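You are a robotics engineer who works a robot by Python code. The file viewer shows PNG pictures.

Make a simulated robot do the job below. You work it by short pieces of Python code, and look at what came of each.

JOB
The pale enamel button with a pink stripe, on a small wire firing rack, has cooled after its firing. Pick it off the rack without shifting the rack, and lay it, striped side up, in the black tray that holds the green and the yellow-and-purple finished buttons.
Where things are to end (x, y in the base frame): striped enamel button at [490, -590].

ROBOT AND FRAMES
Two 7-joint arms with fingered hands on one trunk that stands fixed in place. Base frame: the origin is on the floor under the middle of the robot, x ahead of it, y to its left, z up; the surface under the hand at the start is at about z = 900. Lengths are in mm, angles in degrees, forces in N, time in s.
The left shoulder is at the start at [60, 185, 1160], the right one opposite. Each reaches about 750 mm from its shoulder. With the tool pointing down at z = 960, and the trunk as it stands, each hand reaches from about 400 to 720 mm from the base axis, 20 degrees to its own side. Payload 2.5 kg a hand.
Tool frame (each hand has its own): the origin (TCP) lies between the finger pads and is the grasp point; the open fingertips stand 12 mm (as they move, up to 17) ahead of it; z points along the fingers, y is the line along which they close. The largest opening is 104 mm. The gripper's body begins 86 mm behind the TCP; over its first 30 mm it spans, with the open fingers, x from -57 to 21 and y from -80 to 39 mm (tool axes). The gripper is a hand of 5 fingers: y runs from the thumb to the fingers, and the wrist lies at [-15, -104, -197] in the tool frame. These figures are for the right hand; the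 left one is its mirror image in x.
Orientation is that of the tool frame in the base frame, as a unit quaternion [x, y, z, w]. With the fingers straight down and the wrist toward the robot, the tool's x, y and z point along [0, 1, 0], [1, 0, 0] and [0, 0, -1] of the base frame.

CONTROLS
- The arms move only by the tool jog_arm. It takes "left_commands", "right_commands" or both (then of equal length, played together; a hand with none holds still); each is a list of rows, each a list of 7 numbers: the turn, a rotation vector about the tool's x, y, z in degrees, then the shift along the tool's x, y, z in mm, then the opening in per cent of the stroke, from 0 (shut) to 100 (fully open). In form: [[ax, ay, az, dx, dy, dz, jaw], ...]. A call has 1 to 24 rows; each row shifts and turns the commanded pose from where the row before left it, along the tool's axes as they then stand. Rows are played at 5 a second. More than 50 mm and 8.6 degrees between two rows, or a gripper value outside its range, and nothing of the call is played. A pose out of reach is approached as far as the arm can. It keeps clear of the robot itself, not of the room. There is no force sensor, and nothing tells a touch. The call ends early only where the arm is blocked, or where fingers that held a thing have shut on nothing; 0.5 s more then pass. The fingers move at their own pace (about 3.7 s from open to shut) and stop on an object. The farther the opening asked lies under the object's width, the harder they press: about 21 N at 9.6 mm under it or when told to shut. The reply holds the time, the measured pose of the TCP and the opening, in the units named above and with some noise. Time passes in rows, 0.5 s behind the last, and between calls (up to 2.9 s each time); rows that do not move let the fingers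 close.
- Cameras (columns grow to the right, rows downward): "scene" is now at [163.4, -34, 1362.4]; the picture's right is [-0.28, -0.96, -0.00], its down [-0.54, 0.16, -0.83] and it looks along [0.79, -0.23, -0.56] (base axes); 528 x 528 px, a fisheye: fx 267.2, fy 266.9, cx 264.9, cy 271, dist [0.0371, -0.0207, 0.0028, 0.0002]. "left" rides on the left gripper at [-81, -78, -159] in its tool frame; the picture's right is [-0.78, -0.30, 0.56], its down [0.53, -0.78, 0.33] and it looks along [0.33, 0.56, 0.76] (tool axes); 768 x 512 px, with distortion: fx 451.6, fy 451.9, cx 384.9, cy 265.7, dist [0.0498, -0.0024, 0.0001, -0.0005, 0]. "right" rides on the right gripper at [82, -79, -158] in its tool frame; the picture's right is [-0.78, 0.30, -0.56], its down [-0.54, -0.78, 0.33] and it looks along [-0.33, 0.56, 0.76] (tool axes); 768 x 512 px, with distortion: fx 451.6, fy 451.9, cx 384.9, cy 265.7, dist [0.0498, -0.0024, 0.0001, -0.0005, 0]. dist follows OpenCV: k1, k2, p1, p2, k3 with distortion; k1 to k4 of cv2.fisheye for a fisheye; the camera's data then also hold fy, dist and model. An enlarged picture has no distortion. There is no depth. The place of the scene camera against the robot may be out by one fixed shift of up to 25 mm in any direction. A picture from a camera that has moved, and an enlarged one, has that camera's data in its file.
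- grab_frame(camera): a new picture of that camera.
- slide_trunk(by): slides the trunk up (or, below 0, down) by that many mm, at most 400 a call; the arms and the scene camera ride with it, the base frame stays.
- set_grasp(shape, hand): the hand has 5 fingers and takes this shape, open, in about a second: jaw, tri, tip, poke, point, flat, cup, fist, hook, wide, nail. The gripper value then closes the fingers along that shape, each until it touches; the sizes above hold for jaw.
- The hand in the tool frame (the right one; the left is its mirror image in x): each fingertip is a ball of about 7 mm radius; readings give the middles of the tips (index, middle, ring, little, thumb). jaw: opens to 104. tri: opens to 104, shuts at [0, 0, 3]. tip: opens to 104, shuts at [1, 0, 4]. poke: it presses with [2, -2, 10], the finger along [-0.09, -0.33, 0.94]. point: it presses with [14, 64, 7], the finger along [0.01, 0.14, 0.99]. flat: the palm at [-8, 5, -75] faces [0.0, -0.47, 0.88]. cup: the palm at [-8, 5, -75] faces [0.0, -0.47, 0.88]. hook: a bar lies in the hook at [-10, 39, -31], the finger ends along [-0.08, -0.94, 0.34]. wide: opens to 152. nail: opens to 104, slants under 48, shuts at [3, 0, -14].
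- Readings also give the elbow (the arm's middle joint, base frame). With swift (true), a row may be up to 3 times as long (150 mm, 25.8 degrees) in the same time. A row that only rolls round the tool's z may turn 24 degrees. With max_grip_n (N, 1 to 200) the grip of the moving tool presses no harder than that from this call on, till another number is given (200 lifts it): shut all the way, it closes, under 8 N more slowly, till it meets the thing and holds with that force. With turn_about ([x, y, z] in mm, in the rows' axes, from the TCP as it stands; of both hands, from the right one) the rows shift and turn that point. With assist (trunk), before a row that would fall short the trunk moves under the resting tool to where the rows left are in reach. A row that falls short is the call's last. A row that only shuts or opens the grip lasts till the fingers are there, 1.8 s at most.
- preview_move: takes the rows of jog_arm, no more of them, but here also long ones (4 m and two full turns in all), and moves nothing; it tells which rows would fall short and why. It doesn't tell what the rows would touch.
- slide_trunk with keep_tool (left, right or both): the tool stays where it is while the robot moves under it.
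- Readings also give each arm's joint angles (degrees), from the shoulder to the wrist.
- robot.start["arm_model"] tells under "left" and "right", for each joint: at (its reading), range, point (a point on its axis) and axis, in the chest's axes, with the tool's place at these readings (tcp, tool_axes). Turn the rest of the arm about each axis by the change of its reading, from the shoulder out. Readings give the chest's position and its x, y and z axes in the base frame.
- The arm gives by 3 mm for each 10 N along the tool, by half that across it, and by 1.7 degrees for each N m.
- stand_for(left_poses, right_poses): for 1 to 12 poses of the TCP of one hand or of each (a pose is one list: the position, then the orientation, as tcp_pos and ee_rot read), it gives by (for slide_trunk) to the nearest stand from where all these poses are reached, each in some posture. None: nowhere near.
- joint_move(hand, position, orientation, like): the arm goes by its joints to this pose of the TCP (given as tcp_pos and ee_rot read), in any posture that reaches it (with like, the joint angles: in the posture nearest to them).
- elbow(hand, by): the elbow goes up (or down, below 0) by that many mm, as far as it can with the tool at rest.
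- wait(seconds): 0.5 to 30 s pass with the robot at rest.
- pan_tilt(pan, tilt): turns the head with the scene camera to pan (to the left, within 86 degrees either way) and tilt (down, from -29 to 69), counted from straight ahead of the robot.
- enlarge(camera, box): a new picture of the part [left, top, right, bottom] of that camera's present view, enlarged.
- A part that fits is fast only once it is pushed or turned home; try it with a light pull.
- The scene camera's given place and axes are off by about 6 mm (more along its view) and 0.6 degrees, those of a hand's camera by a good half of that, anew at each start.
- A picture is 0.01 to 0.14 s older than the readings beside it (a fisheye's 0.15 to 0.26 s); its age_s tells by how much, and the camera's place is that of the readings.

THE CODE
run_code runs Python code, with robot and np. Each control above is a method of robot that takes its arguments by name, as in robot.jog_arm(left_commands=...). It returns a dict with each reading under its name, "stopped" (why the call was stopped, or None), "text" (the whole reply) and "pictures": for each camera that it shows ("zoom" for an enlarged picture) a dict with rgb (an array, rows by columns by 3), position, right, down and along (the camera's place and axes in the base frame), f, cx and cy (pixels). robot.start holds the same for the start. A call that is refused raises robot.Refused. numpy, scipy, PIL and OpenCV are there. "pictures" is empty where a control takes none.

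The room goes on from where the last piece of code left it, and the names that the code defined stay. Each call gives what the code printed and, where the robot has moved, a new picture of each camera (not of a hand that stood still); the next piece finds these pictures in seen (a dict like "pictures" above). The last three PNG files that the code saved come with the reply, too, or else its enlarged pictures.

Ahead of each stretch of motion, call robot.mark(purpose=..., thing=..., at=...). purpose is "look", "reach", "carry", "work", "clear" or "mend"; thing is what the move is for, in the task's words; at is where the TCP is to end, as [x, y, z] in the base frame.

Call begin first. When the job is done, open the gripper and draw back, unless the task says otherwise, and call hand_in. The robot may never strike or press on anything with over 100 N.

Request:
begin()

```text
The code runs in /workdir/runs/start0.
t: 0.0
left_tcp_pos: [382.4, -3.8, 1148.9]
left_ee_rot: [0.708, 0.707, -0.001, -0.001]
left_opening: 103.3
left_shape: jaw
left_fingertips: [[-6.8, 57.4, 2.6], [10.4, 59.1, 4.4], [27.9, 60.3, 0.2], [42.9, 56.9, -18.8], [-0.1, -58.9, 2.5]]
left_joint angles: [119.3, 20.9, -77.4, 110.6, 86.6, -101.7, 88.6]
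left_elbow: [285.4, 260.5, 1289.5]
right_tcp_pos: [359.5, -398.0, 1148.5]
right_ee_rot: [0.708, 0.706, 0.0, -0.002]
right_opening: 103.5
right_shape: jaw
right_fingertips: [[5.8, 57.7, 2.8], [-10.8, 58.5, 3.8], [-28.2, 58.0, 0.3], [-43.0, 56.9, -18.7], [-0.1, -58.6, 2.6]]
right_joint angles: [50.1, 96.0, -10.8, 105.3, 96.2, -90.7, 14.2]
right_elbow: [53.7, -452.5, 1190.8]
trunk travel left (down, up): [-715.0, 135.0]
chest position: [2.5, -2.6, 1160.2]
chest axes: [[1.0, 0.0, -0.0028], [0.0, 1.0, 0.0019], [0.0028, -0.0019, 1.0]]
head pan, tilt: [-16.0, 34.1]
at 0 s; pictures: scene, right, left
```

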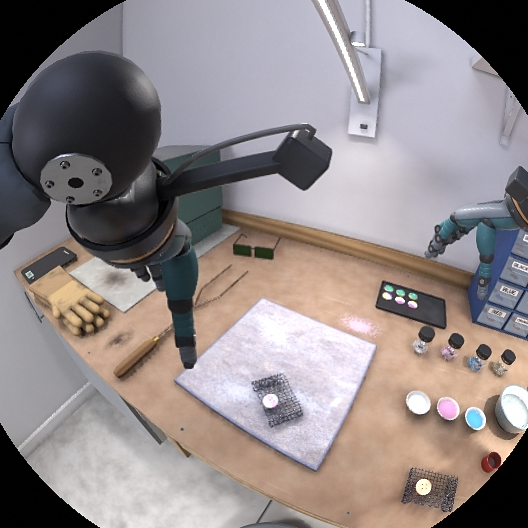

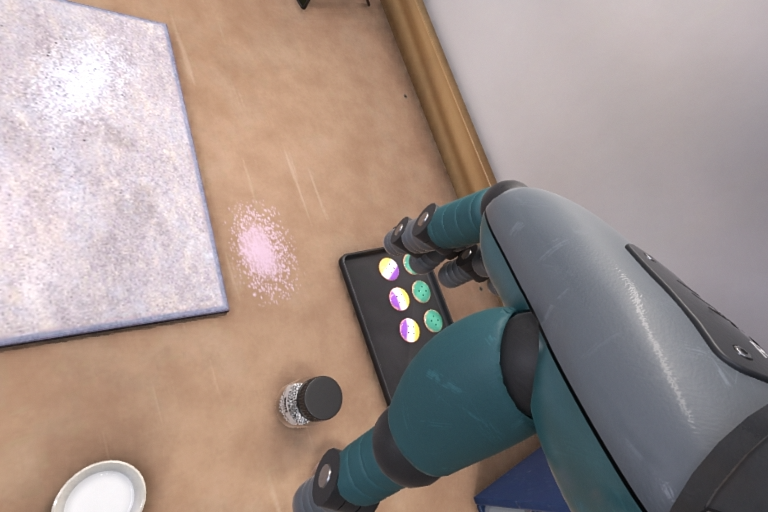

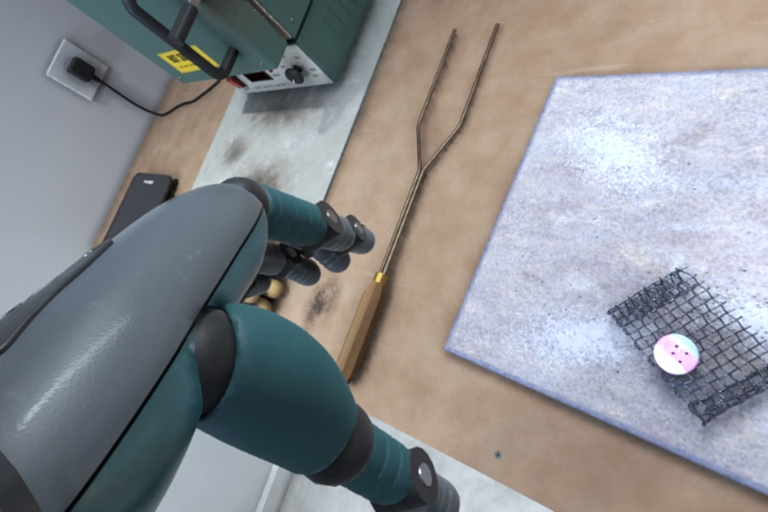

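```python
from PIL import Image
print(robot.start.keys())
print(robot.start["arm_model"])
for k,p in robot.start["pictures"].items():
    print(k,{a:b for a,b in p.items() if a!='rgb'})
z1=robot.enlarge(camera="scene",box=[235,360,319,444])
z2=robot.enlarge(camera="left",box=[590,260,768,438])
z3=robot.enlarge(camera="scene",box=[388,446,472,528])
for z in (z1,z2,z3):
    print(z['text'])
    print({a:b for a,b in z['pictures']['zoom'].items() if a!='rgb'}, z['pictures']['zoom']['rgb'].shape)
```

```text
dict_keys(['stopped', 'text', 't', 'left_tcp_pos', 'left_ee_rot', 'left_opening', 'left_shape', 'left_fingertips', 'left_joint angles', 'left_elbow', 'right_tcp_pos', 'right_ee_rot', 'right_opening', 'right_shape', 'right_fingertips', 'right_joint angles', 'right_elbow', 'trunk travel left (down, up)', 'chest position', 'chest axes', 'head pan, tilt', 'pictures', 'arm_model'])
{'left': {'at': [119.27, 20.94, -77.36, 110.58, 86.57, -101.66, 88.59], 'range': [[-66.0, 170.0], [-23.0, 147.0], [-147.0, 147.0], [2.0, 144.0], [-164.0, 164.0], [-115.0, 115.0], [-172.0, 172.0]], 'point': [[56.8, 127.0, -0.1], [56.8, 187.2, -0.2], [122.7, 216.2, 36.9], [280.4, 265.7, 130.8], [288.6, 186.2, 156.5], [270.9, 16.5, 187.6], [304.1, 16.4, 143.8]], 'axis': [[0.0, -1.0, 0.0019], [-0.4913, 0.0016, 0.871], [-0.8135, -0.3582, -0.4582], [0.5475, -0.2059, -0.8111], [0.1023, 0.9785, -0.1793], [-0.7962, -0.0275, -0.6044], [-0.6047, 0.0025, 0.7965]], 'slides': [False, False, False, False, False, False, False], 'tcp': [376.0, 0.8, -9.2], 'tool_axes': [[-0.0008, 1.0, -0.0038], [1.0, 0.0008, 0.0036], [0.0036, -0.0038, -1.0]]}, 'right': {'at': [50.13, 96.01, -10.78, 105.33, 96.23, -90.7, 14.19], 'range': [[-66.0, 170.0], [-23.0, 147.0], [-147.0, 147.0], [2.0, 144.0], [-164.0, 164.0], [-115.0, 115.0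], [-172.0, 172.0]], 'point': [[56.8, -122.6, 0.4], [56.8, -182.8, 0.5], [50.3, -263.4, 6.0], [50.5, -451.7, 31.8], [115.4, -450.9, 85.1], [248.0, -408.4, 188.5], [281.3, -408.5, 144.7]], 'axis': [[0.0, -1.0, 0.0019], [-0.6389, -0.0014, -0.7693], [-0.0805, -0.9944, 0.0687], [-0.6321, 0.1042, 0.7679], [0.7646, 0.2452, 0.5961], [0.194, -0.9695, 0.15], [0.6053, -0.002, -0.796]], 'slides': [False, False, False, False, False, False, False], 'tcp': [353.3, -393.9, -8.3], 'tool_axes': [[0.0012, 1.0, -0.0016], [1.0, -0.0012, 0.0044], [0.0044, -0.0016, -1.0]]}}
scene {'position': array([ 163.4,  -34. , 1362.4]), 'right': array([-0.2753, -0.9614, -0.0011]), 'down': array([-0.5419,  0.1561, -0.8258]), 'along': array([ 0.7941, -0.2268, -0.5639]), 'f': 267.2, 'cx': 264.9, 'cy': 271.0, 'fy': 266.9, 'dist': array([ 0.0371, -0.0207,  0.0028,  0.0002]), 'model': 'fisheye', 'age_s': 0.186}
right {'position': array([ 281.4, -317.2, 1305.4]), 'right': array([ 0.2961, -0.7775,  0.5548]), 'down': array([-0.7782, -0.5332, -0.3318]), 'along': array([ 0.5538, -0.3334, -0.763 ]), 'f': 451.6, 'cx': 384.9, 'cy': 265.7, 'fy': 451.9, 'dist': array([ 0.0498, -0.0024,  0.0001, -0.0005,  0.    ]), 'model': 'radial', 'age_s': 0.046}
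left {'position': array([ 304.1,  -83.2, 1308.2]), 'right': array([-0.2966, -0.7756, -0.5572]), 'down': array([-0.7769,  0.5353, -0.3314]), 'along': array([ 0.5553,  0.3345, -0.7613]), 'f': 451.6, 'cx': 384.9, 'cy': 265.7, 'fy': 451.9, 'dist': array([ 0.0498, -0.0024,  0.0001, -0.0005,  0.    ]), 'model': 'radial', 'age_s': 0.047}
4.80 times; it has an f, cx and cy of its own
{'position': array([ 163.4,  -34. , 1362.4]), 'right': array([-0.2753, -0.9614, -0.0011]), 'down': array([-0.5419,  0.1561, -0.8258]), 'along': array([ 0.7941, -0.2268, -0.5639]), 'f': 1282.6, 'cx': 195.0, 'cy': -442.9, 'age_s': 0.186} (528, 528, 3)
2.92 times; it has an f, cx and cy of its own
{'position': array([ 304.1,  -83.2, 1308.2]), 'right': array([-0.2966, -0.7756, -0.5572]), 'down': array([-0.7769,  0.5353, -0.3314]), 'along': array([ 0.5553,  0.3345, -0.7613]), 'f': 1320.6, 'cx': -379.5, 'cy': 16.4, 'age_s': 0.047} (512, 768, 3)
1.26 times; it has an f, cx and cy of its own
{'position': array([ 163.4,  -34. , 1362.4]), 'right': array([-0.2753, -0.9614, -0.0011]), 'down': array([-0.5419,  0.1561, -0.8258]), 'along': array([ 0.7941, -0.2268, -0.5639]), 'f': 337.2, 'cx': -195.4, 'cy': -195.4, 'age_s': 0.186} (528, 528, 3)
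at 0 s; pictures: 002_zoom.png, 003_zoom.png, 004_zoom.png
```

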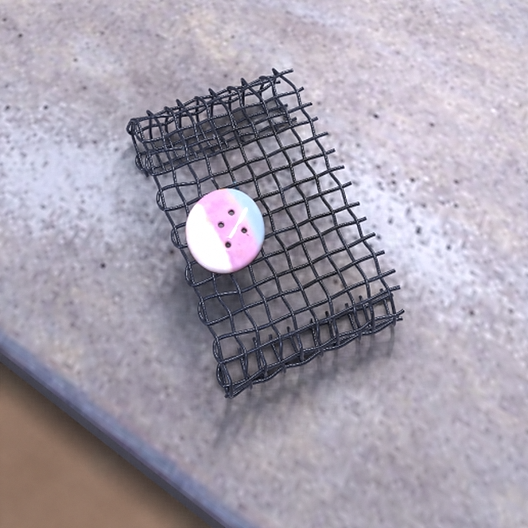

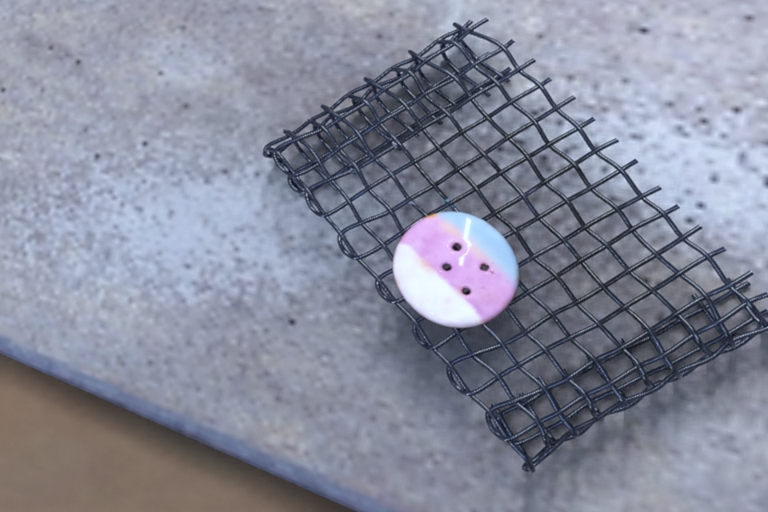

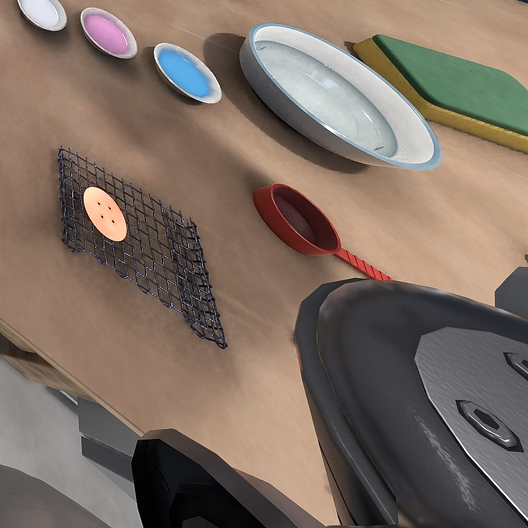

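```python
import cv2
from scipy.spatial.transform import Rotation as Rot
def ray(p,u,v):
    K=np.array([[p['f'],0,p['cx']],[0,p.get('fy',p['f']),p['cy']],[0,0,1.]])
    pt=np.array([[[u,v]]],float)
    if 'dist' in p:
        if p.get('model')=='fisheye':
            n=cv2.fisheye.undistortPoints(pt,K,np.array(p['dist'],float).reshape(4,1))[0,0]
        else:
            n=cv2.undistortPoints(pt,K,np.array(p['dist'],float))[0,0]
    else:
        n=np.array([(u-p['cx'])/p['f'],(v-p['cy'])/p['f']])
    d=n[0]*p['right']+n[1]*p['down']+p['along']
    return np.array(p['position'],float),d/np.linalg.norm(d)
def onz(p,u,v,z):
    o,d=ray(p,u,v); return o+d*(z-o[2])/d[2]
def tri(*obs):
    A=np.zeros((3,3));b=np.zeros(3);rs=[]
    for p,u,v in obs:
        o,d=ray(p,u,v);M=np.eye(3)-np.outer(d,d);A+=M;b+=M@o;rs.append((o,M))
    X=np.linalg.solve(A,b)
    return X,[round(float(np.linalg.norm(M@(X-o))),2) for o,M in rs]
def proj(p,X):
    X=np.atleast_2d(np.array(X,float))-p['position']
    c=np.stack([X@p['right'],X@p['down'],X@p['along']],1)
    K=np.array([[p['f'],0,p['cx']],[0,p.get('fy',p['f']),p['cy']],[0,0,1.]])
    if 'dist' in p:
        if p.get('model')=='fisheye':
            return cv2.fisheye.projectPoints(c.reshape(-1,1,3),np.zeros(3),np.zeros(3),K,np.array(p['dist'],float))[0].reshape(-1,2)
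        return cv2.projectPoints(c,np.zeros(3),np.zeros(3),K,np.array(p['dist'],float))[0].reshape(-1,2)
    return c[:,:2]/c[:,2:]*p['f']+[p['cx'],p['cy']]
np.set_printoptions(precision=2,suppress=True,linewidth=160)
S=z1['pictures']['zoom'];L=z2['pictures']['zoom']
P0=robot.start['pictures']
for n,a,b in [('h1',(231,212),(456,246)),('h2',(221,225),(447,267)),('h3',(244,230),(484,267)),('h4',(228,244),(466,291)),('centre',(225,230),(456,269)),('rack far-left top',(290,70),(487,20)),('near left top',(129,127),(266,152)),('near right foot',(227,396),(529,469))]:
    print(n,tri((S,*a),(L,*b)))
print('slab corner near left',tri((P0['scene'],175,381),(P0['left'],445,348)))
print('slab corner far left',tri((P0['scene'],263,298),(P0['left'],556,77),(P0['right'],166,24)))
print('slab corner far right',tri((P0['scene'],376,345),(P0['right'],228,310)))
print('screw',tri((P0['scene'],182,429),(P0['left'],498,454)))
z4=robot.enlarge(camera="scene",box=[366,262,454,350])
z5=robot.enlarge(camera="right",box=[320,230,500,410])
for z in (z4,z5):
    print({a:b for a,b in z['pictures']['zoom'].items() if a!='rgb'}, z['pictures']['zoom']['rgb'].shape)
    print(proj(z['pictures']['zoom'],[490,-590,903]))
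```

```text
h1 (array([ 372.87, -103.68,  958.6 ]), [1.76, 1.76])
h2 (array([369.72, -99.47, 958.62]), [1.68, 1.68])
h3 (array([ 366.42, -105.87,  958.27]), [1.87, 1.87])
h4 (array([363.55, -99.8 , 958.36]), [1.76, 1.76])
centre (array([ 369.04, -100.74,  956.16]), [1.56, 1.56])
rack far-left top (array([ 413.85, -138.05,  961.21]), [1.73, 1.73])
near left top (array([413.83, -80.66, 952.4 ]), [1.0, 1.0])
near right foot (array([328.24, -89.09, 943.23]), [1.46, 1.46])
slab corner near left (array([462.56,  56.21, 931.11]), [1.03, 1.03])
slab corner far left (array([ 665.42, -170.62,  915.  ]), [7.07, 4.48, 6.23])
slab corner far right (array([ 428.64, -360.33,  930.42]), [4.38, 4.38])
screw (array([364.81,  52.94, 923.16]), [1.31, 1.31])
{'position': array([ 163.4,  -34. , 1362.4]), 'right': array([-0.28, -0.96, -0.  ]), 'down': array([-0.54,  0.16, -0.83]), 'along': array([ 0.79, -0.23, -0.56]), 'f': 1114.2, 'cx': -440.8, 'cy': 83.5, 'age_s': 0.186} (528, 528, 3)
[[328.72 283.34]]
{'position': array([ 281.4, -317.2, 1305.4]), 'right': array([ 0.3 , -0.78,  0.55]), 'down': array([-0.78, -0.53, -0.33]), 'along': array([ 0.55, -0.33, -0.76]), 'f': 1291.0, 'cx': 312.5, 'cy': 101.8, 'age_s': 0.046} (512, 768, 3)
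[[439.76 395.05]]
at 0 s; pictures: 005_zoom.png, 006_zoom.png
```

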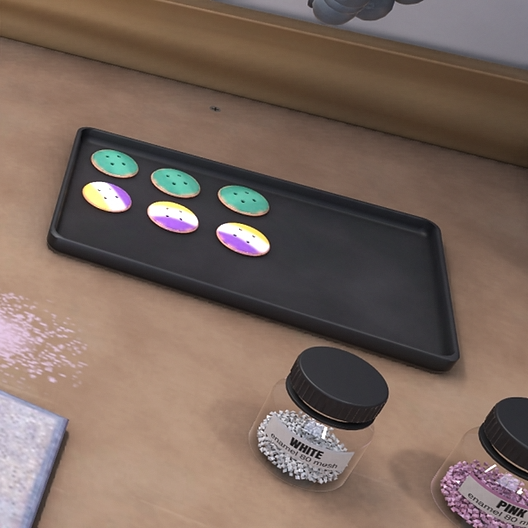

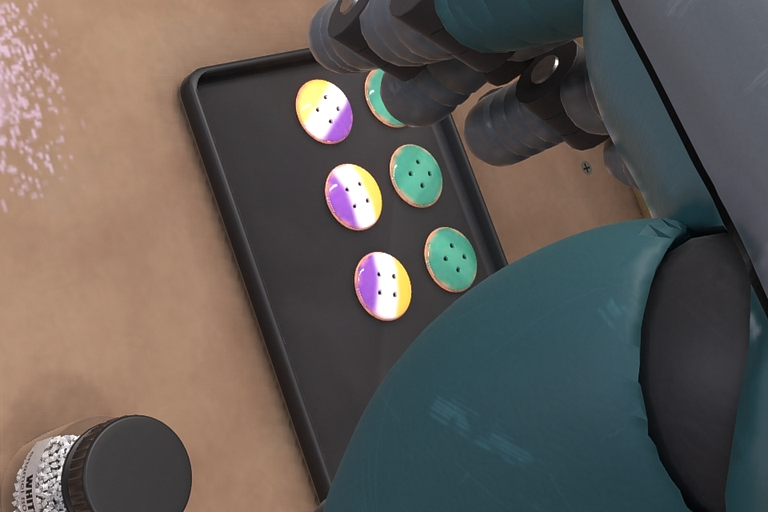

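```python
def zoom(cam,u,v,w,h=None):
    h=h or w
    W,H=(528,528) if cam=='scene' else (768,512)
    l=int(max(0,min(W-w,u-w/2)));t=int(max(0,min(H-h,v-h/2)))
    return robot.enlarge(camera=cam,box=[l,t,l+w,t+h])['pictures']['zoom']
def ortho(p,x0,x1,y0,y1,z,s):
    # picture up = +x, right = -y
    xs=np.arange(x1,x0,-1/s);ys=np.arange(y1,y0,-1/s)
    X,Y=np.meshgrid(xs,ys,indexing='ij')
    pts=np.stack([X.ravel(),Y.ravel(),np.full(X.size,z)],1)
    if 'dist' in p:
        c=pts-p['position'];c=np.stack([c@p['right'],c@p['down'],c@p['along']],1)
        n=c[:,:2]/c[:,2:];r=np.linalg.norm(n,axis=1)+1e-9;k=p['dist']
        if p.get('model')=='fisheye':
            th=np.arctan(r);sc=th*(1+k[0]*th**2+k[1]*th**4+k[2]*th**6+k[3]*th**8)/r;n=n*sc[:,None]
        else:
            x,y=n.T;rad=1+k[0]*r**2+k[1]*r**4
            n=np.stack([x*rad+2*k[2]*x*y+k[3]*(r**2+2*x*x),y*rad+k[2]*(r**2+2*y*y)+2*k[3]*x*y],1)
        uv=n*[p['f'],p.get('fy',p['f'])]+[p['cx'],p['cy']]
    else: uv=proj(p,pts)
    uv=uv.reshape(X.shape+(2,)).astype(np.float32)
    return cv2.remap(p['rgb'],uv[...,0],uv[...,1],cv2.INTER_CUBIC),uv
Sa=zoom('scene',280,370,200)
La=zoom('left',620,170,300,200)
Ra=zoom('right',130,130,390,260)
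for n,p in (('S',Sa),('L',La),('R',Ra)):
    im,_=ortho(p,280,720,-420,100,912,2)
    Image.fromarray(im).save(f'o_{n}.png')
```

```text
at 0 s; pictures: o_S.png, o_L.png, o_R.png
```

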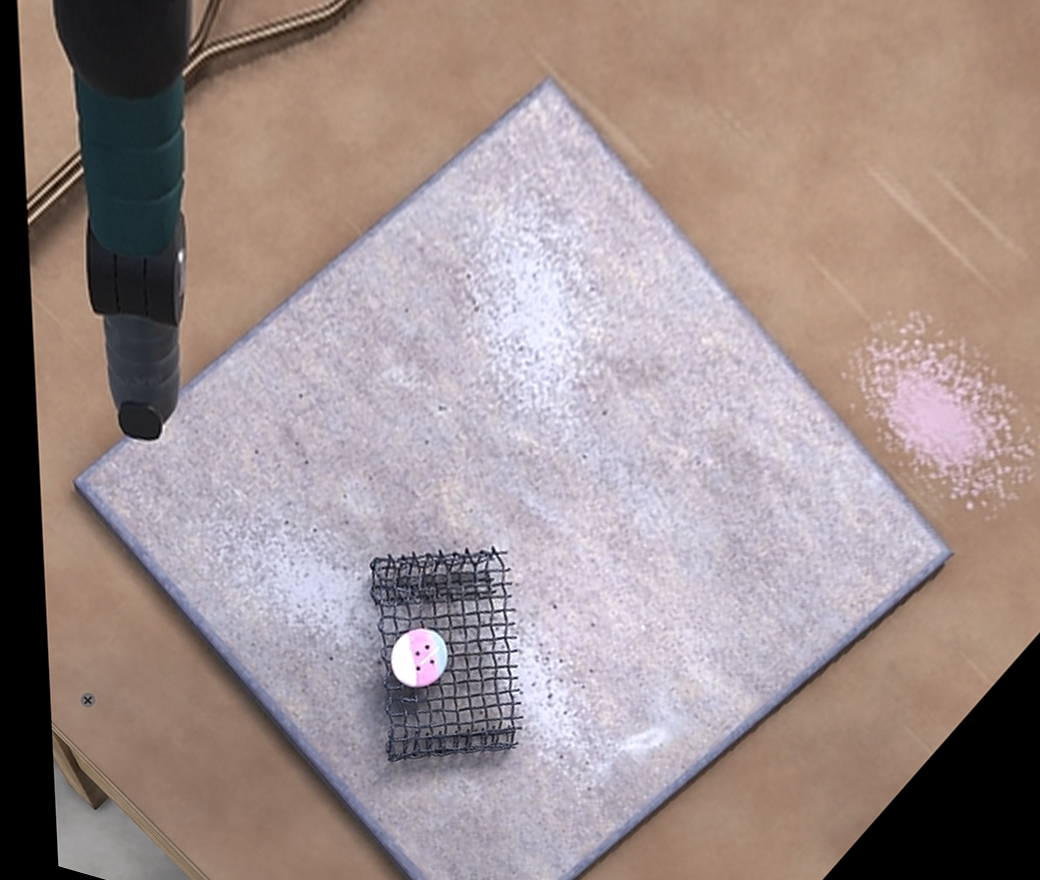

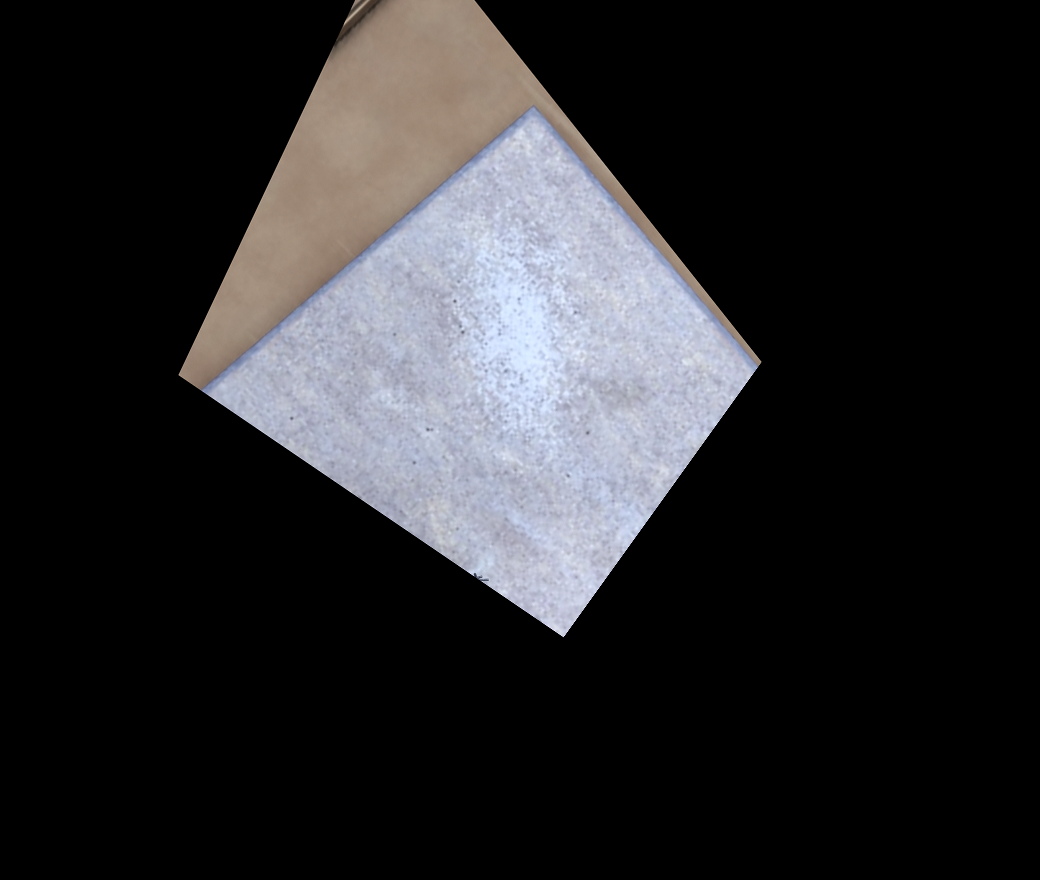

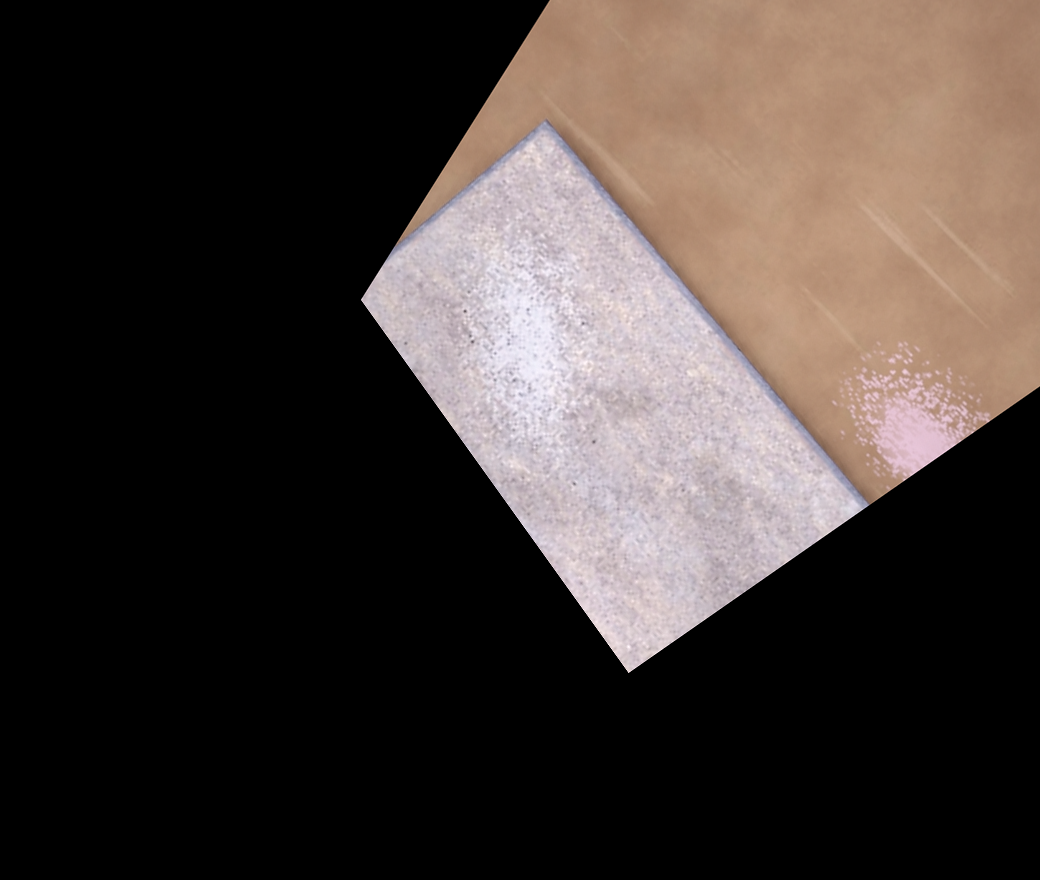

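```python
from scipy.optimize import least_squares
BOX=(260,720,-660,120); SC=2; ZP=912
def mosaic(ps,box=BOX,z=ZP,s=SC):
    out=None
    for p in ps:
        im,uv=ortho(p,*box,z,s)
        H,W=p['rgb'].shape[:2]
        m=(uv[...,0]>2)&(uv[...,0]<W-3)&(uv[...,1]>2)&(uv[...,1]<H-3)
        g=cv2.cvtColor(im,cv2.COLOR_RGB2GRAY).astype(np.float32)
        mf=m.astype(np.float32)
        hp=cv2.GaussianBlur(g*mf,(0,0),1.2)/(cv2.GaussianBlur(mf,(0,0),1.2)+1e-6)-cv2.GaussianBlur(g*mf,(0,0),7)/(cv2.GaussianBlur(mf,(0,0),7)+1e-6)
        if out is None: out=np.zeros_like(g);M=np.zeros_like(m)
        out[m]=hp[m];M|=m
    return out,M
T_S=[P0['scene'],Sa,zoom('scene',230,380,100),zoom('scene',280,335,100),zoom('scene',340,350,100),zoom('scene',300,410,100),z4['pictures']['zoom']]
T_L=[P0['left'],La,zoom('left',560,370,300,200),zoom('left',620,400,300,200),L]
T_R=[P0['right'],Ra,zoom('right',150,270,300,200),z5['pictures']['zoom']]
MS,ML,MR=mosaic(T_S),mosaic(T_L),mosaic(T_R)
def match(A,B,box=BOX,z=ZP,s=SC,step=36,h=22,sr=60,thr=0.6):
    (a,ma),(b,mb)=A,B;out=[]
    for i in range(h+sr,a.shape[0]-h-sr,step):
        for j in range(h+sr,a.shape[1]-h-sr,step):
            if not ma[i-h:i+h+1,j-h:j+h+1].all() or not mb[i,j]: continue
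            t=a[i-h:i+h+1,j-h:j+h+1]
            gx,gy=np.gradient(t);ev=np.linalg.eigvalsh([[np.mean(gx*gx),np.mean(gx*gy)],[np.mean(gx*gy),np.mean(gy*gy)]])
            if ev[0]<0.25*ev[1] or t.std()<1.5: continue
            r=cv2.matchTemplate(b[i-h-sr:i+h+sr+1,j-h-sr:j+h+sr+1],t,cv2.TM_CCOEFF_NORMED)
            r[~np.isfinite(r)]=0
            k,l=np.unravel_index(np.argmax(r),r.shape)
            if r[k,l]<thr or r[k,l]>0.999 or k in(0,2*sr) or l in (0,2*sr): continue
            dk=0.5*(r[k-1,l]-r[k+1,l])/(r[k-1,l]-2*r[k,l]+r[k+1,l]);dl=0.5*(r[k,l-1]-r[k,l+1])/(r[k,l-1]-2*r[k,l]+r[k,l+1])
            out.append(([box[1]-i/s,box[3]-j/s,z],[box[1]-(i+k+dk-sr)/s,box[3]-(j+l+dl-sr)/s,z],r[k,l]))
    return out
mSL,mSR,mLR=match(MS,ML),match(MS,MR),match(ML,MR)
def inl(m,t=0.7):
    a=np.array([x[0][:2] for x in m],np.float32);b=np.array([x[1][:2] for x in m],np.float32)
    H,k=cv2.findHomography(a,b,cv2.RANSAC,t)
    return [x for x,kk in zip(m,k.ravel()) if kk]
iSL,iSR,iLR=inl(mSL),inl(mSR),inl(mLR)
print(len(mSL),len(iSL),len(mSR),len(iSR),len(mLR),len(iLR))
cams=['scene','left','right']
def cray(x,c,o,d):
    i=cams.index(c)*6
    return o+x[i:i+3],Rot.from_rotvec(np.radians(x[i+3:i+6])).apply(d)
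def hit(x,c,P,z):
    o=P0[c]['position'];o2,d=cray(x,c,o,P-o)
    return o2+d*((z-o2[2])/d[:,2:])
def res(x):
    r=[x[:3]/13,x[3:6]/0.4,x[6:9]/2.5,x[9:12]/0.25,x[12:15]/2.5,x[15:18]/0.25]
    for m,a,b in ((iSL,'scene','left'),(iSR,'scene','right'),(iLR,'left','right')):
        A=np.array([q[0] for q in m]);B=np.array([q[1] for q in m])
        r.append(((hit(x,a,A,x[18])-hit(x,b,B,x[18]))[:,:2]/0.6).ravel())
    return np.concatenate(r)
sol=least_squares(res,np.r_[np.zeros(18),912]);X0=sol.x
print(X0,np.sqrt(np.diag(np.linalg.inv(sol.jac.T@sol.jac))),np.std(sol.fun[18:])*0.6)
def corr(p,c,x=None):
    x=X0 if x is None else x
    i=cams.index(c)*6;R=Rot.from_rotvec(np.radians(x[i+3:i+6]));q=dict(p)
    q['position']=p['position']+x[i:i+3]
    for k in('right','down','along'):q[k]=R.apply(p[k])
    return q
Sc,Lc=corr(S,'scene'),corr(L,'left')
for n,a,b in [('h1',(231,212),(456,246)),('h2',(221,225),(447,267)),('h3',(244,230),(484,267)),('h4',(228,244),(466,291)),('centre',(225,230),(456,269)),('rack far-left top',(290,70),(487,20)),('near left top',(129,127),(266,152)),('near right foot',(227,396),(529,469))]:
    print(n,tri((Sc,*a),(Lc,*b)))
S4,R5=corr(z4['pictures']['zoom'],'scene'),corr(z5['pictures']['zoom'],'right')
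for n,a,b in [('y1',(107,196),(324,111)),('y2',(172,217),(353,197)),('y3',(243,239),(383,286)),('g3',(244,200),(451,259)),('screw',(215,108),(587,168))]:
    print(n,tri((S4,*a),(R5,*b)))
print('screw',tri((corr(P0['scene'],'scene'),182,429),(corr(P0['left'],'left'),498,454)))
```

```text
211 171 215 143 71 70
[  2.2    5.89 -17.28  -0.52   0.03  -0.3   -0.94  -0.97  -2.66  -0.05   0.11  -0.31   0.86   0.75   3.29   0.4    0.13   0.4  919.73] [2.61 3.14 1.99 0.08 0.07 0.16 1.82 2.41 1.82 0.13 0.11 0.16 1.81 2.47 1.83 0.11 0.12 0.16 6.06] 0.1241138350235653
h1 (array([ 374.96, -104.6 ,  939.65]), [0.01, 0.01])
h2 (array([ 371.6 , -100.21,  940.09]), [0.03, 0.03])
h3 (array([ 368.09, -106.72,  940.05]), [0.01, 0.01])
h4 (array([ 365.04, -100.44,  940.53]), [0.01, 0.01])
centre (array([ 370.83, -101.51,  937.77]), [0.18, 0.18])
rack far-left top (array([ 419.37, -141.24,  937.09]), [0.4, 0.4])
near left top (array([418.88, -81.49, 929.21]), [0.0, 0.0])
near right foot (array([327.9 , -89.01, 929.87]), [0.33, 0.33])
y1 (array([ 562.94, -486.9 ,  919.95]), [0.09, 0.09])
y2 (array([ 537.59, -512.03,  918.8 ]), [0.1, 0.1])
y3 (array([ 510.26, -536.31,  919.83]), [0.19, 0.19])
g3 (array([ 536.89, -561.42,  921.29]), [0.24, 0.24])
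screw (array([ 621.68, -619.49,  918.11]), [0.33, 0.33])
screw (array([364.77,  53.43, 911.5 ]), [0.36, 0.36])
at 0 s; pictures: 014_zoom.png, 015_zoom.png, 016_zoom.png
```

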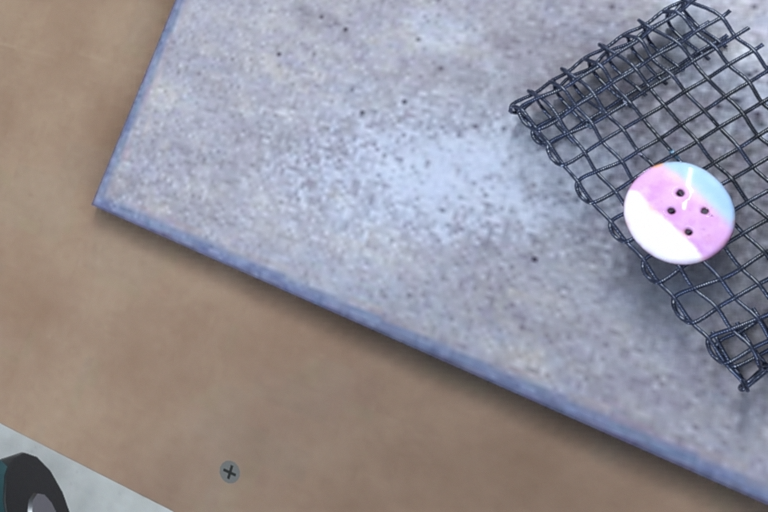

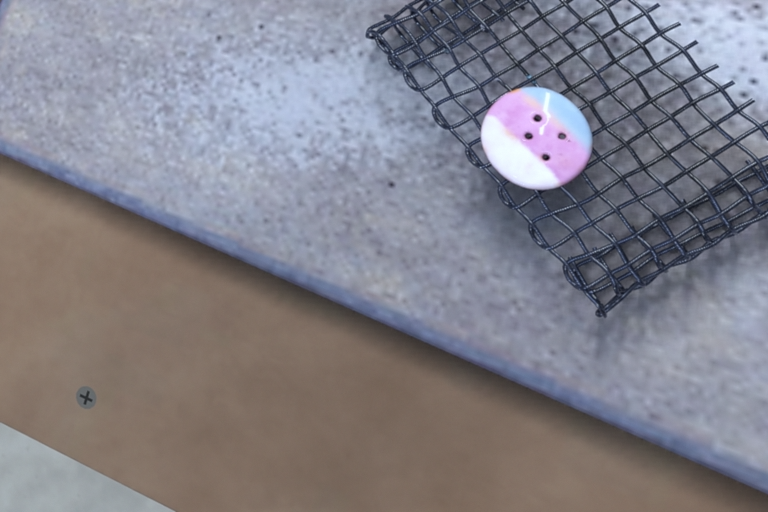

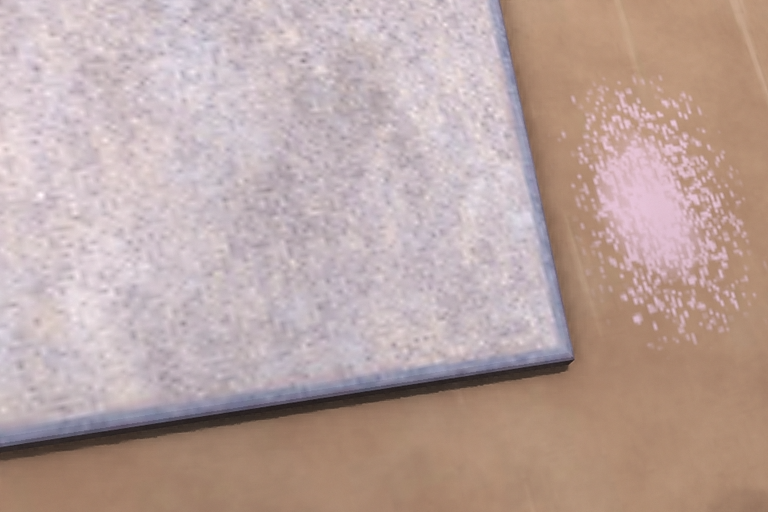

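```python
def Rdown(yaw):
    return Rot.from_euler('z',yaw,degrees=True)*Rot.from_matrix(np.array([[0,1,0],[1,0,0],[0,0,-1.]]).T)
def rows_from(p0,R0,poses,jaws):
    rows=[];p=np.array(p0,float);R=R0
    for (q,Q),j in zip(poses,jaws):
        rv=(R.inv()*Q).as_rotvec(degrees=True);d=R.inv().apply(np.array(q)-p)
        rows.append([float(v) for v in (*rv,*d,j)]);p=np.array(q,float);R=Q
    return rows
def ease(n):
    t=np.arange(1,n+1)/n; return t*t*(3-2*t)
def line(p0,R0,p1,R1,n):
    rv=(R0.inv()*R1).as_rotvec()
    return [(np.array(p0)+(np.array(p1)-np.array(p0))*s,R0*Rot.from_rotvec(rv*s)) for s in ease(n)]
st=robot.start
p0=np.array(st['right_tcp_pos']);R0=Rot.from_quat(st['right_ee_rot'])
hover=np.array([370,-104,985.])
rows=rows_from(p0,R0,line(p0,R0,hover,Rdown(30),13),[37]*13)
print(robot.preview_move(right_commands=rows)['text'])
allp=[(hover,Rdown(30)),([370,-104,915],Rdown(30)),([370,-104,1000],Rdown(30)),([470,-350,1020],Rdown(0)),([490,-590,1000],Rdown(-20)),([490,-590,895],Rdown(-20))]
print(robot.preview_move(right_commands=rows_from(p0,R0,allp,[37]*6))['text'])
# button size
for p,c,e in ((Lc,(456,269),[(393,268),(519,272),(456,211),(456,327)]),):
    C=onz(p,*c,937);print([np.linalg.norm(onz(p,*q,937)-C) for q in e])
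zf1=zoom('scene',460,260,100)
zf2=zoom('right',430,250,150,100)
zf3=zoom('right',330,470,126,84)
```

```text
every row is in reach
right fingertips at the last pose, as now bent (base frame): [[416.0, -69.0, 982.0], [425.0, -83.0, 981.0], [434.0, -98.0, 985.0], [439.0, -112.0, 1004.0], [317.0, -133.0, 982.0]]
every row is in reach
right fingertips at the last pose, as now bent (base frame): [[546.0, -603.0, 893.0], [541.0, -620.0, 892.0], [535.0, -636.0, 896.0], [528.0, -649.0, 915.0], [434.0, -569.0, 894.0]]
[np.float64(12.968781250055985), np.float64(12.362200081597193), np.float64(13.956947024694987), np.float64(13.617172436441457)]
at 0 s; pictures: scene, 019_zoom.png, 020_zoom.png, 021_zoom.png
```

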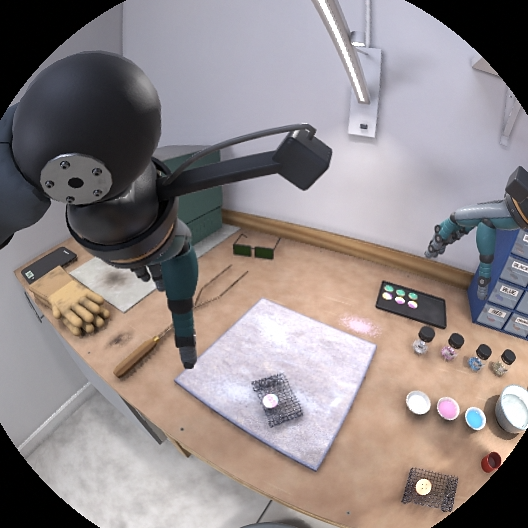

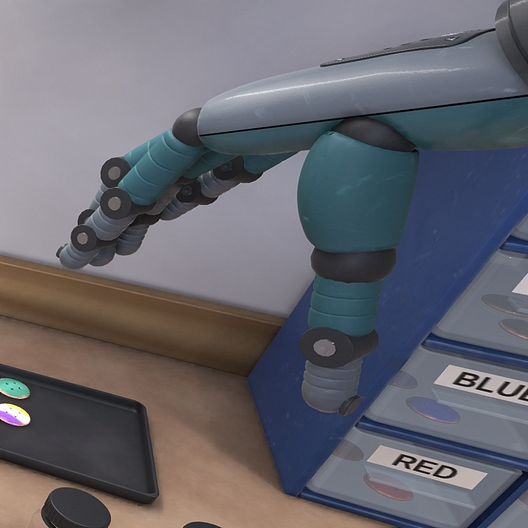

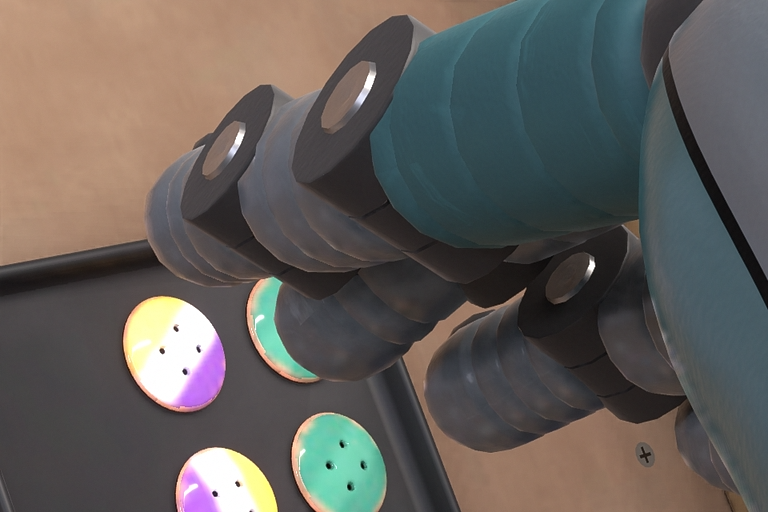

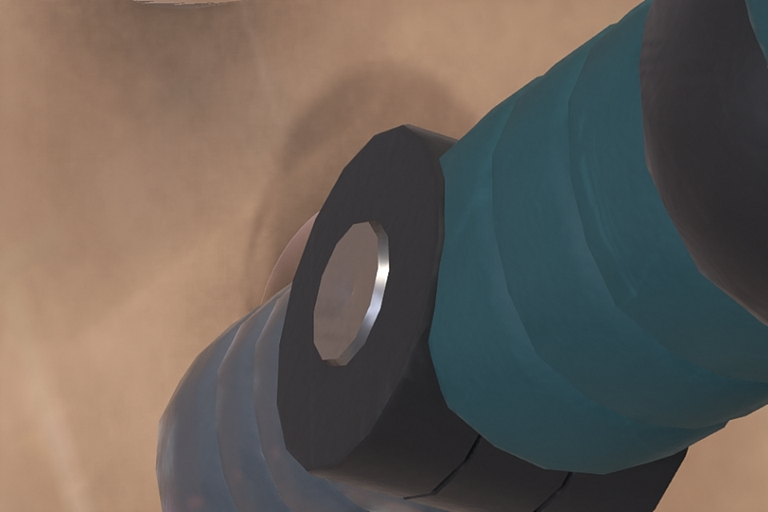

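```python
zlt=zoom('scene',187,340,80)   # left thumb, for the scene camera's offset
robot.mark(purpose="reach",thing="striped enamel button",at=[370,-104,985])
r=robot.set_grasp(shape="nail",hand="right");print(r['text'])
p0=np.array(r['right_tcp_pos']);R0=Rot.from_quat(r['right_ee_rot'])
rows=rows_from(p0,R0,line(p0,R0,hover,Rdown(30),13),[37]*13)
r1=robot.jog_arm(right_commands=rows);print(r1['text'])
```

```text
t: 0.9
left_tcp_pos: [382.0, -3.5, 1148.6]
left_ee_rot: [0.708, 0.707, -0.001, -0.002]
left_opening: 103.3
left_shape: jaw
left_fingertips: [[-6.8, 57.4, 2.6], [10.4, 59.1, 4.4], [27.9, 60.3, 0.2], [42.9, 56.9, -18.8], [-0.1, -58.9, 2.5]]
left_joint angles: [119.3, 21.0, -77.4, 110.7, 86.6, -101.7, 88.6]
left_elbow: [285.4, 260.5, 1289.5]
right_tcp_pos: [359.4, -397.6, 1148.2]
right_ee_rot: [0.708, 0.706, 0.001, -0.003]
right_opening: 103.3
right_shape: nail
right_fingertips: [[1.4, 57.8, 3.6], [-8.3, -3.1, -43.3], [-25.9, -8.0, -50.2], [-36.0, -8.7, -54.9], [-0.1, -58.6, 2.6]]
right_joint angles: [50.1, 96.0, -10.7, 105.4, 96.2, -90.7, 14.3]
right_elbow: [53.7, -452.5, 1190.8]
trunk travel left (down, up): [-715.0, 135.0]
chest position: [2.4, -2.6, 1160.2]
chest axes: [[1.0, 0.0, -0.0027], [0.0, 1.0, 0.0019], [0.0027, -0.0019, 1.0]]
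head pan, tilt: [-16.0, 34.1]
t: 4.6
left_tcp_pos: [382.0, -3.3, 1148.6]
left_ee_rot: [0.708, 0.707, -0.001, -0.002]
left_opening: 103.3
left_shape: jaw
left_fingertips: [[-6.8, 57.4, 2.6], [10.4, 59.1, 4.4], [27.9, 60.3, 0.2], [42.9, 56.9, -18.8], [-0.1, -58.9, 2.5]]
left_joint angles: [119.4, 20.7, -77.4, 110.6, 86.7, -101.8, 88.8]
left_elbow: [284.1, 261.0, 1293.5]
right_tcp_pos: [369.0, -104.6, 985.4]
right_ee_rot: [0.501, 0.865, -0.001, 0.001]
right_opening: 39.0
right_shape: nail
right_fingertips: [[1.0, 26.8, -13.6], [-9.2, -3.1, -46.4], [-24.6, -6.7, -54.7], [-36.4, -7.7, -61.9], [1.9, -26.9, -15.3]]
right_joint angles: [52.4, 49.6, -41.2, 138.6, 60.2, -92.3, 40.4]
right_elbow: [216.7, -382.5, 1058.7]
right joints allow a turn about the tool's z of: [80.0, -170.0]
trunk travel left (down, up): [-715.0, 135.0]
chest position: [3.8, -0.5, 1160.2]
chest axes: [[1.0, 0.0, -0.0033], [0.0, 1.0, 0.0008], [0.0033, -0.0008, 1.0]]
head pan, tilt: [-16.0, 34.1]
at 5 s; pictures: scene, right, 023_zoom.png
```

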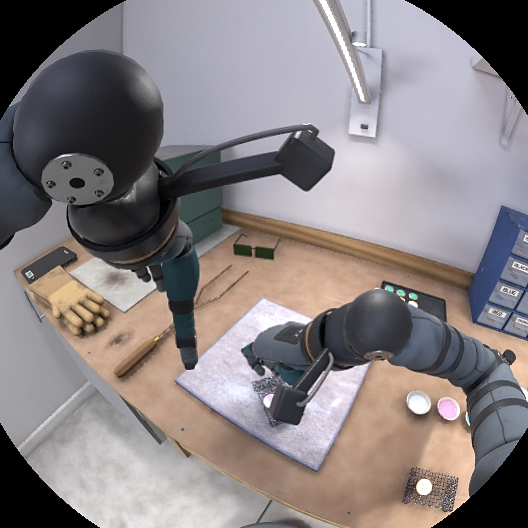

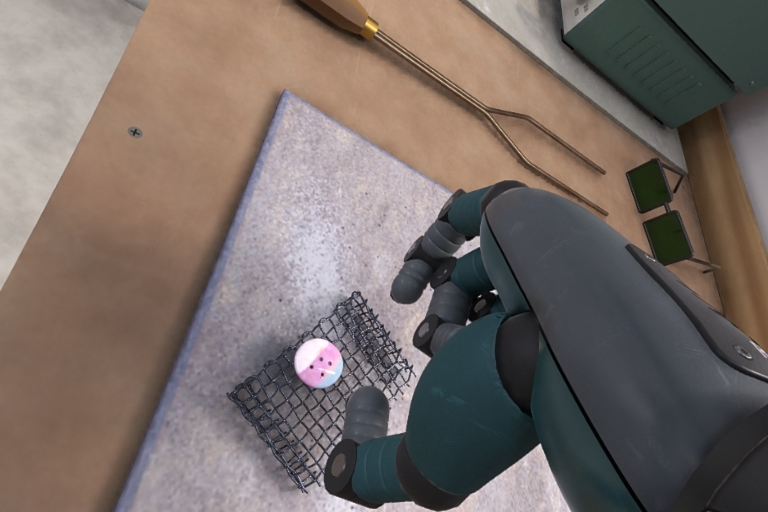

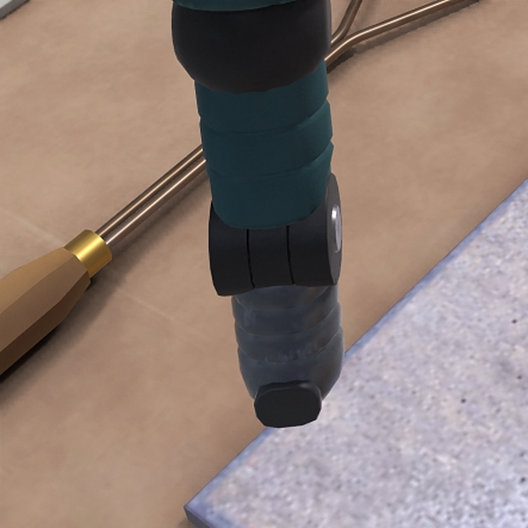

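```python
P1=dict(seen)
P1['left']=robot.grab_frame(camera='left')['pictures']['left']
for k,p in P1.items(): print(k,{a:b for a,b in p.items() if a in('position','right','down','along')})
R1a=zoom('right',320,220,300,200)
R1c=zoom('right',220,420,270,180)
R1b=zoom('right',335,360,270,180)
R1d=zoom('right',319,363,128,86)
Image.fromarray(P1['left']['rgb']).save('a.png');Image.fromarray(R1b['rgb']).save('b.png');Image.fromarray(R1d['rgb']).save('c.png')
```

```text
scene {'position': array([ 164.2,  -32.6, 1362.3]), 'right': array([-0.28, -0.96,  0.  ]), 'down': array([-0.54,  0.16, -0.83]), 'along': array([ 0.79, -0.23, -0.56])}
right {'position': array([ 261.3,  -72.9, 1140.7]), 'right': array([ 0.64, -0.52,  0.56]), 'down': array([-0.41, -0.85, -0.33]), 'along': array([ 0.65, -0.01, -0.76])}
left {'position': array([ 303.9,  -82.8, 1307.9]), 'right': array([-0.3 , -0.78, -0.56]), 'down': array([-0.78,  0.54, -0.33]), 'along': array([ 0.55,  0.34, -0.76])}
at 5 s; pictures: a.png, b.png, c.png
```

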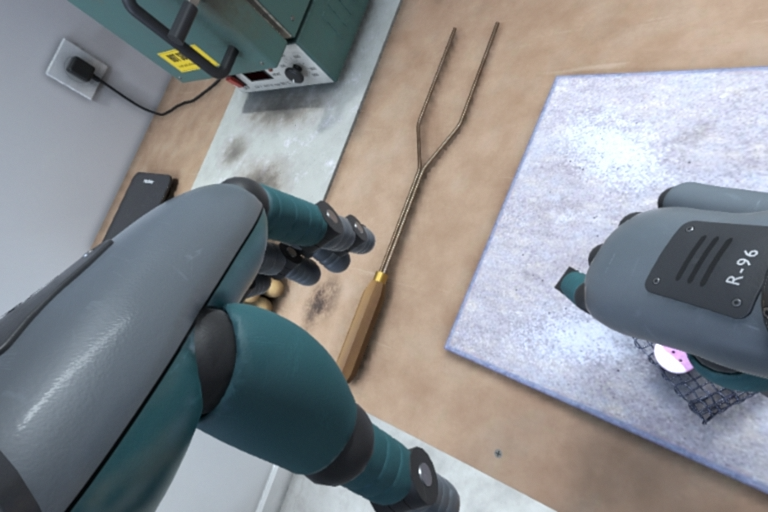

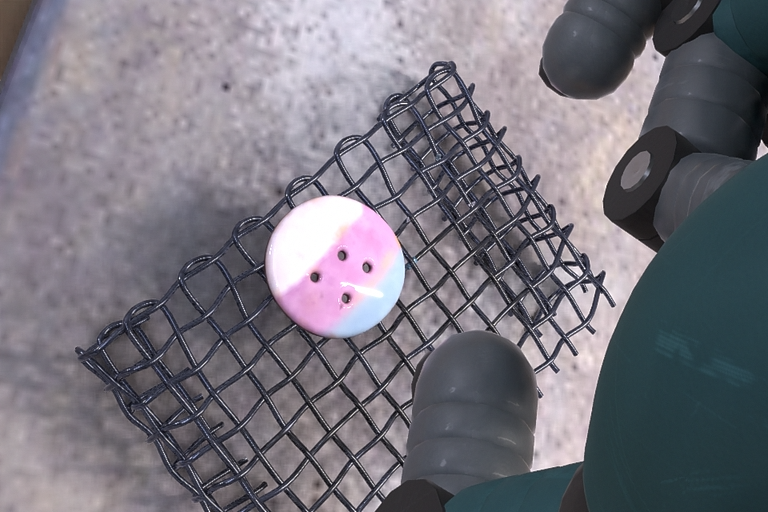

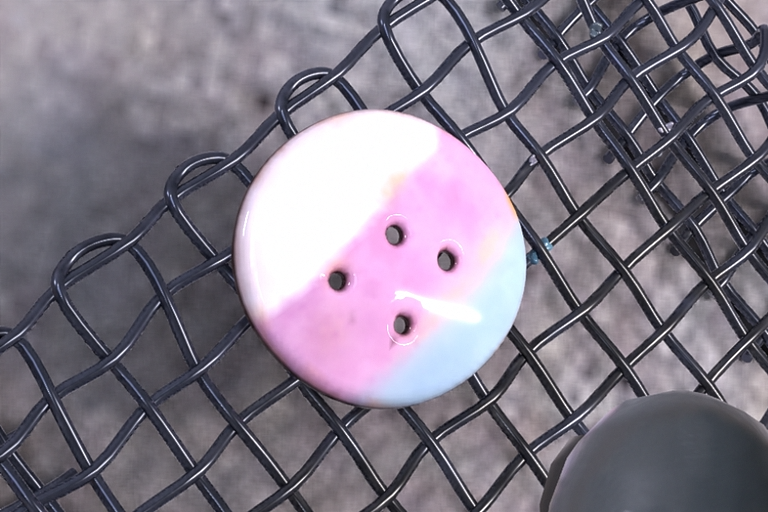

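```python
R1i=zoom('right',405,288,128,86)
R1t=zoom('right',366,405,128,86)
from PIL import ImageDraw
def tips(r,hand='right'):
    return Rot.from_quat(r[hand+'_ee_rot']).apply(np.array(r[hand+'_fingertips']))+np.array(r[hand+'_tcp_pos'])
def drawball(p,Cs,rad,name):
    im=Image.fromarray(p['rgb']);d=ImageDraw.Draw(im)
    for C in Cs:
        v=C-p['position'];v/=np.linalg.norm(v);a=np.cross(v,[0,0,1]);a/=np.linalg.norm(a);b=np.cross(v,a)
        t=np.linspace(0,2*np.pi,60)[:,None]
        d.line([tuple(q) for q in proj(p,C+rad*(a*np.cos(t)+b*np.sin(t)))],fill=(255,0,0))
        print(proj(p,C))
    im.save(name)
tp=tips(r1)
drawball(R1i,[tp[0]],7,'a.png');drawball(R1t,[tp[4]],7,'b.png')
MR1=mosaic([P1['right'],R1a,R1c,R1b])
mS1,mL1=match(MS,MR1),match(ML,MR1)
iS1,iL1=inl(mS1,0.5),inl(mL1,0.5)
print(len(mS1),len(iS1),len(mL1),len(iL1))
print(np.array([q[0] for q in iS1])[:,:2].T)
```

```text
[[457.17 247.79]]
[[465.68 258.41]]
102 59 83 54
[[ 571.  553.  553.  535.  535.  535.  517.  517.  517.  499.  499.  499.  499.  499.  481.  481.  481.  481.  481.  481.  481.  481.  481.  463.  463.  463.
   463.  463.  463.  463.  445.  445.  445.  445.  445.  427.  427.  427.  427.  427.  409.  409.  409.  409.  391.  391.  391.  373.  373.  373.  355.  337.
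   337.  337.  337.  319.  319.  319.  319.]
 [ -47.  -29.  -47.  -11.  -29.  -47.  -11.  -29.  -47.    7.  -11.  -29.  -47.  -65.   61.   43.   25.    7.  -11.  -29.  -47.  -65. -263.   25.    7.  -11.
   -29.  -47.  -65. -263.    7.  -11.  -29.  -47.  -65.    7.  -11.  -29.  -47.  -65.  -11.  -29.  -47.  -65.  -29.  -47.  -65.  -47.  -65. -137.  -65.  -83.
  -101. -119. -137.  -83. -101. -119. -137.]]
at 5 s; pictures: a.png, b.png
```

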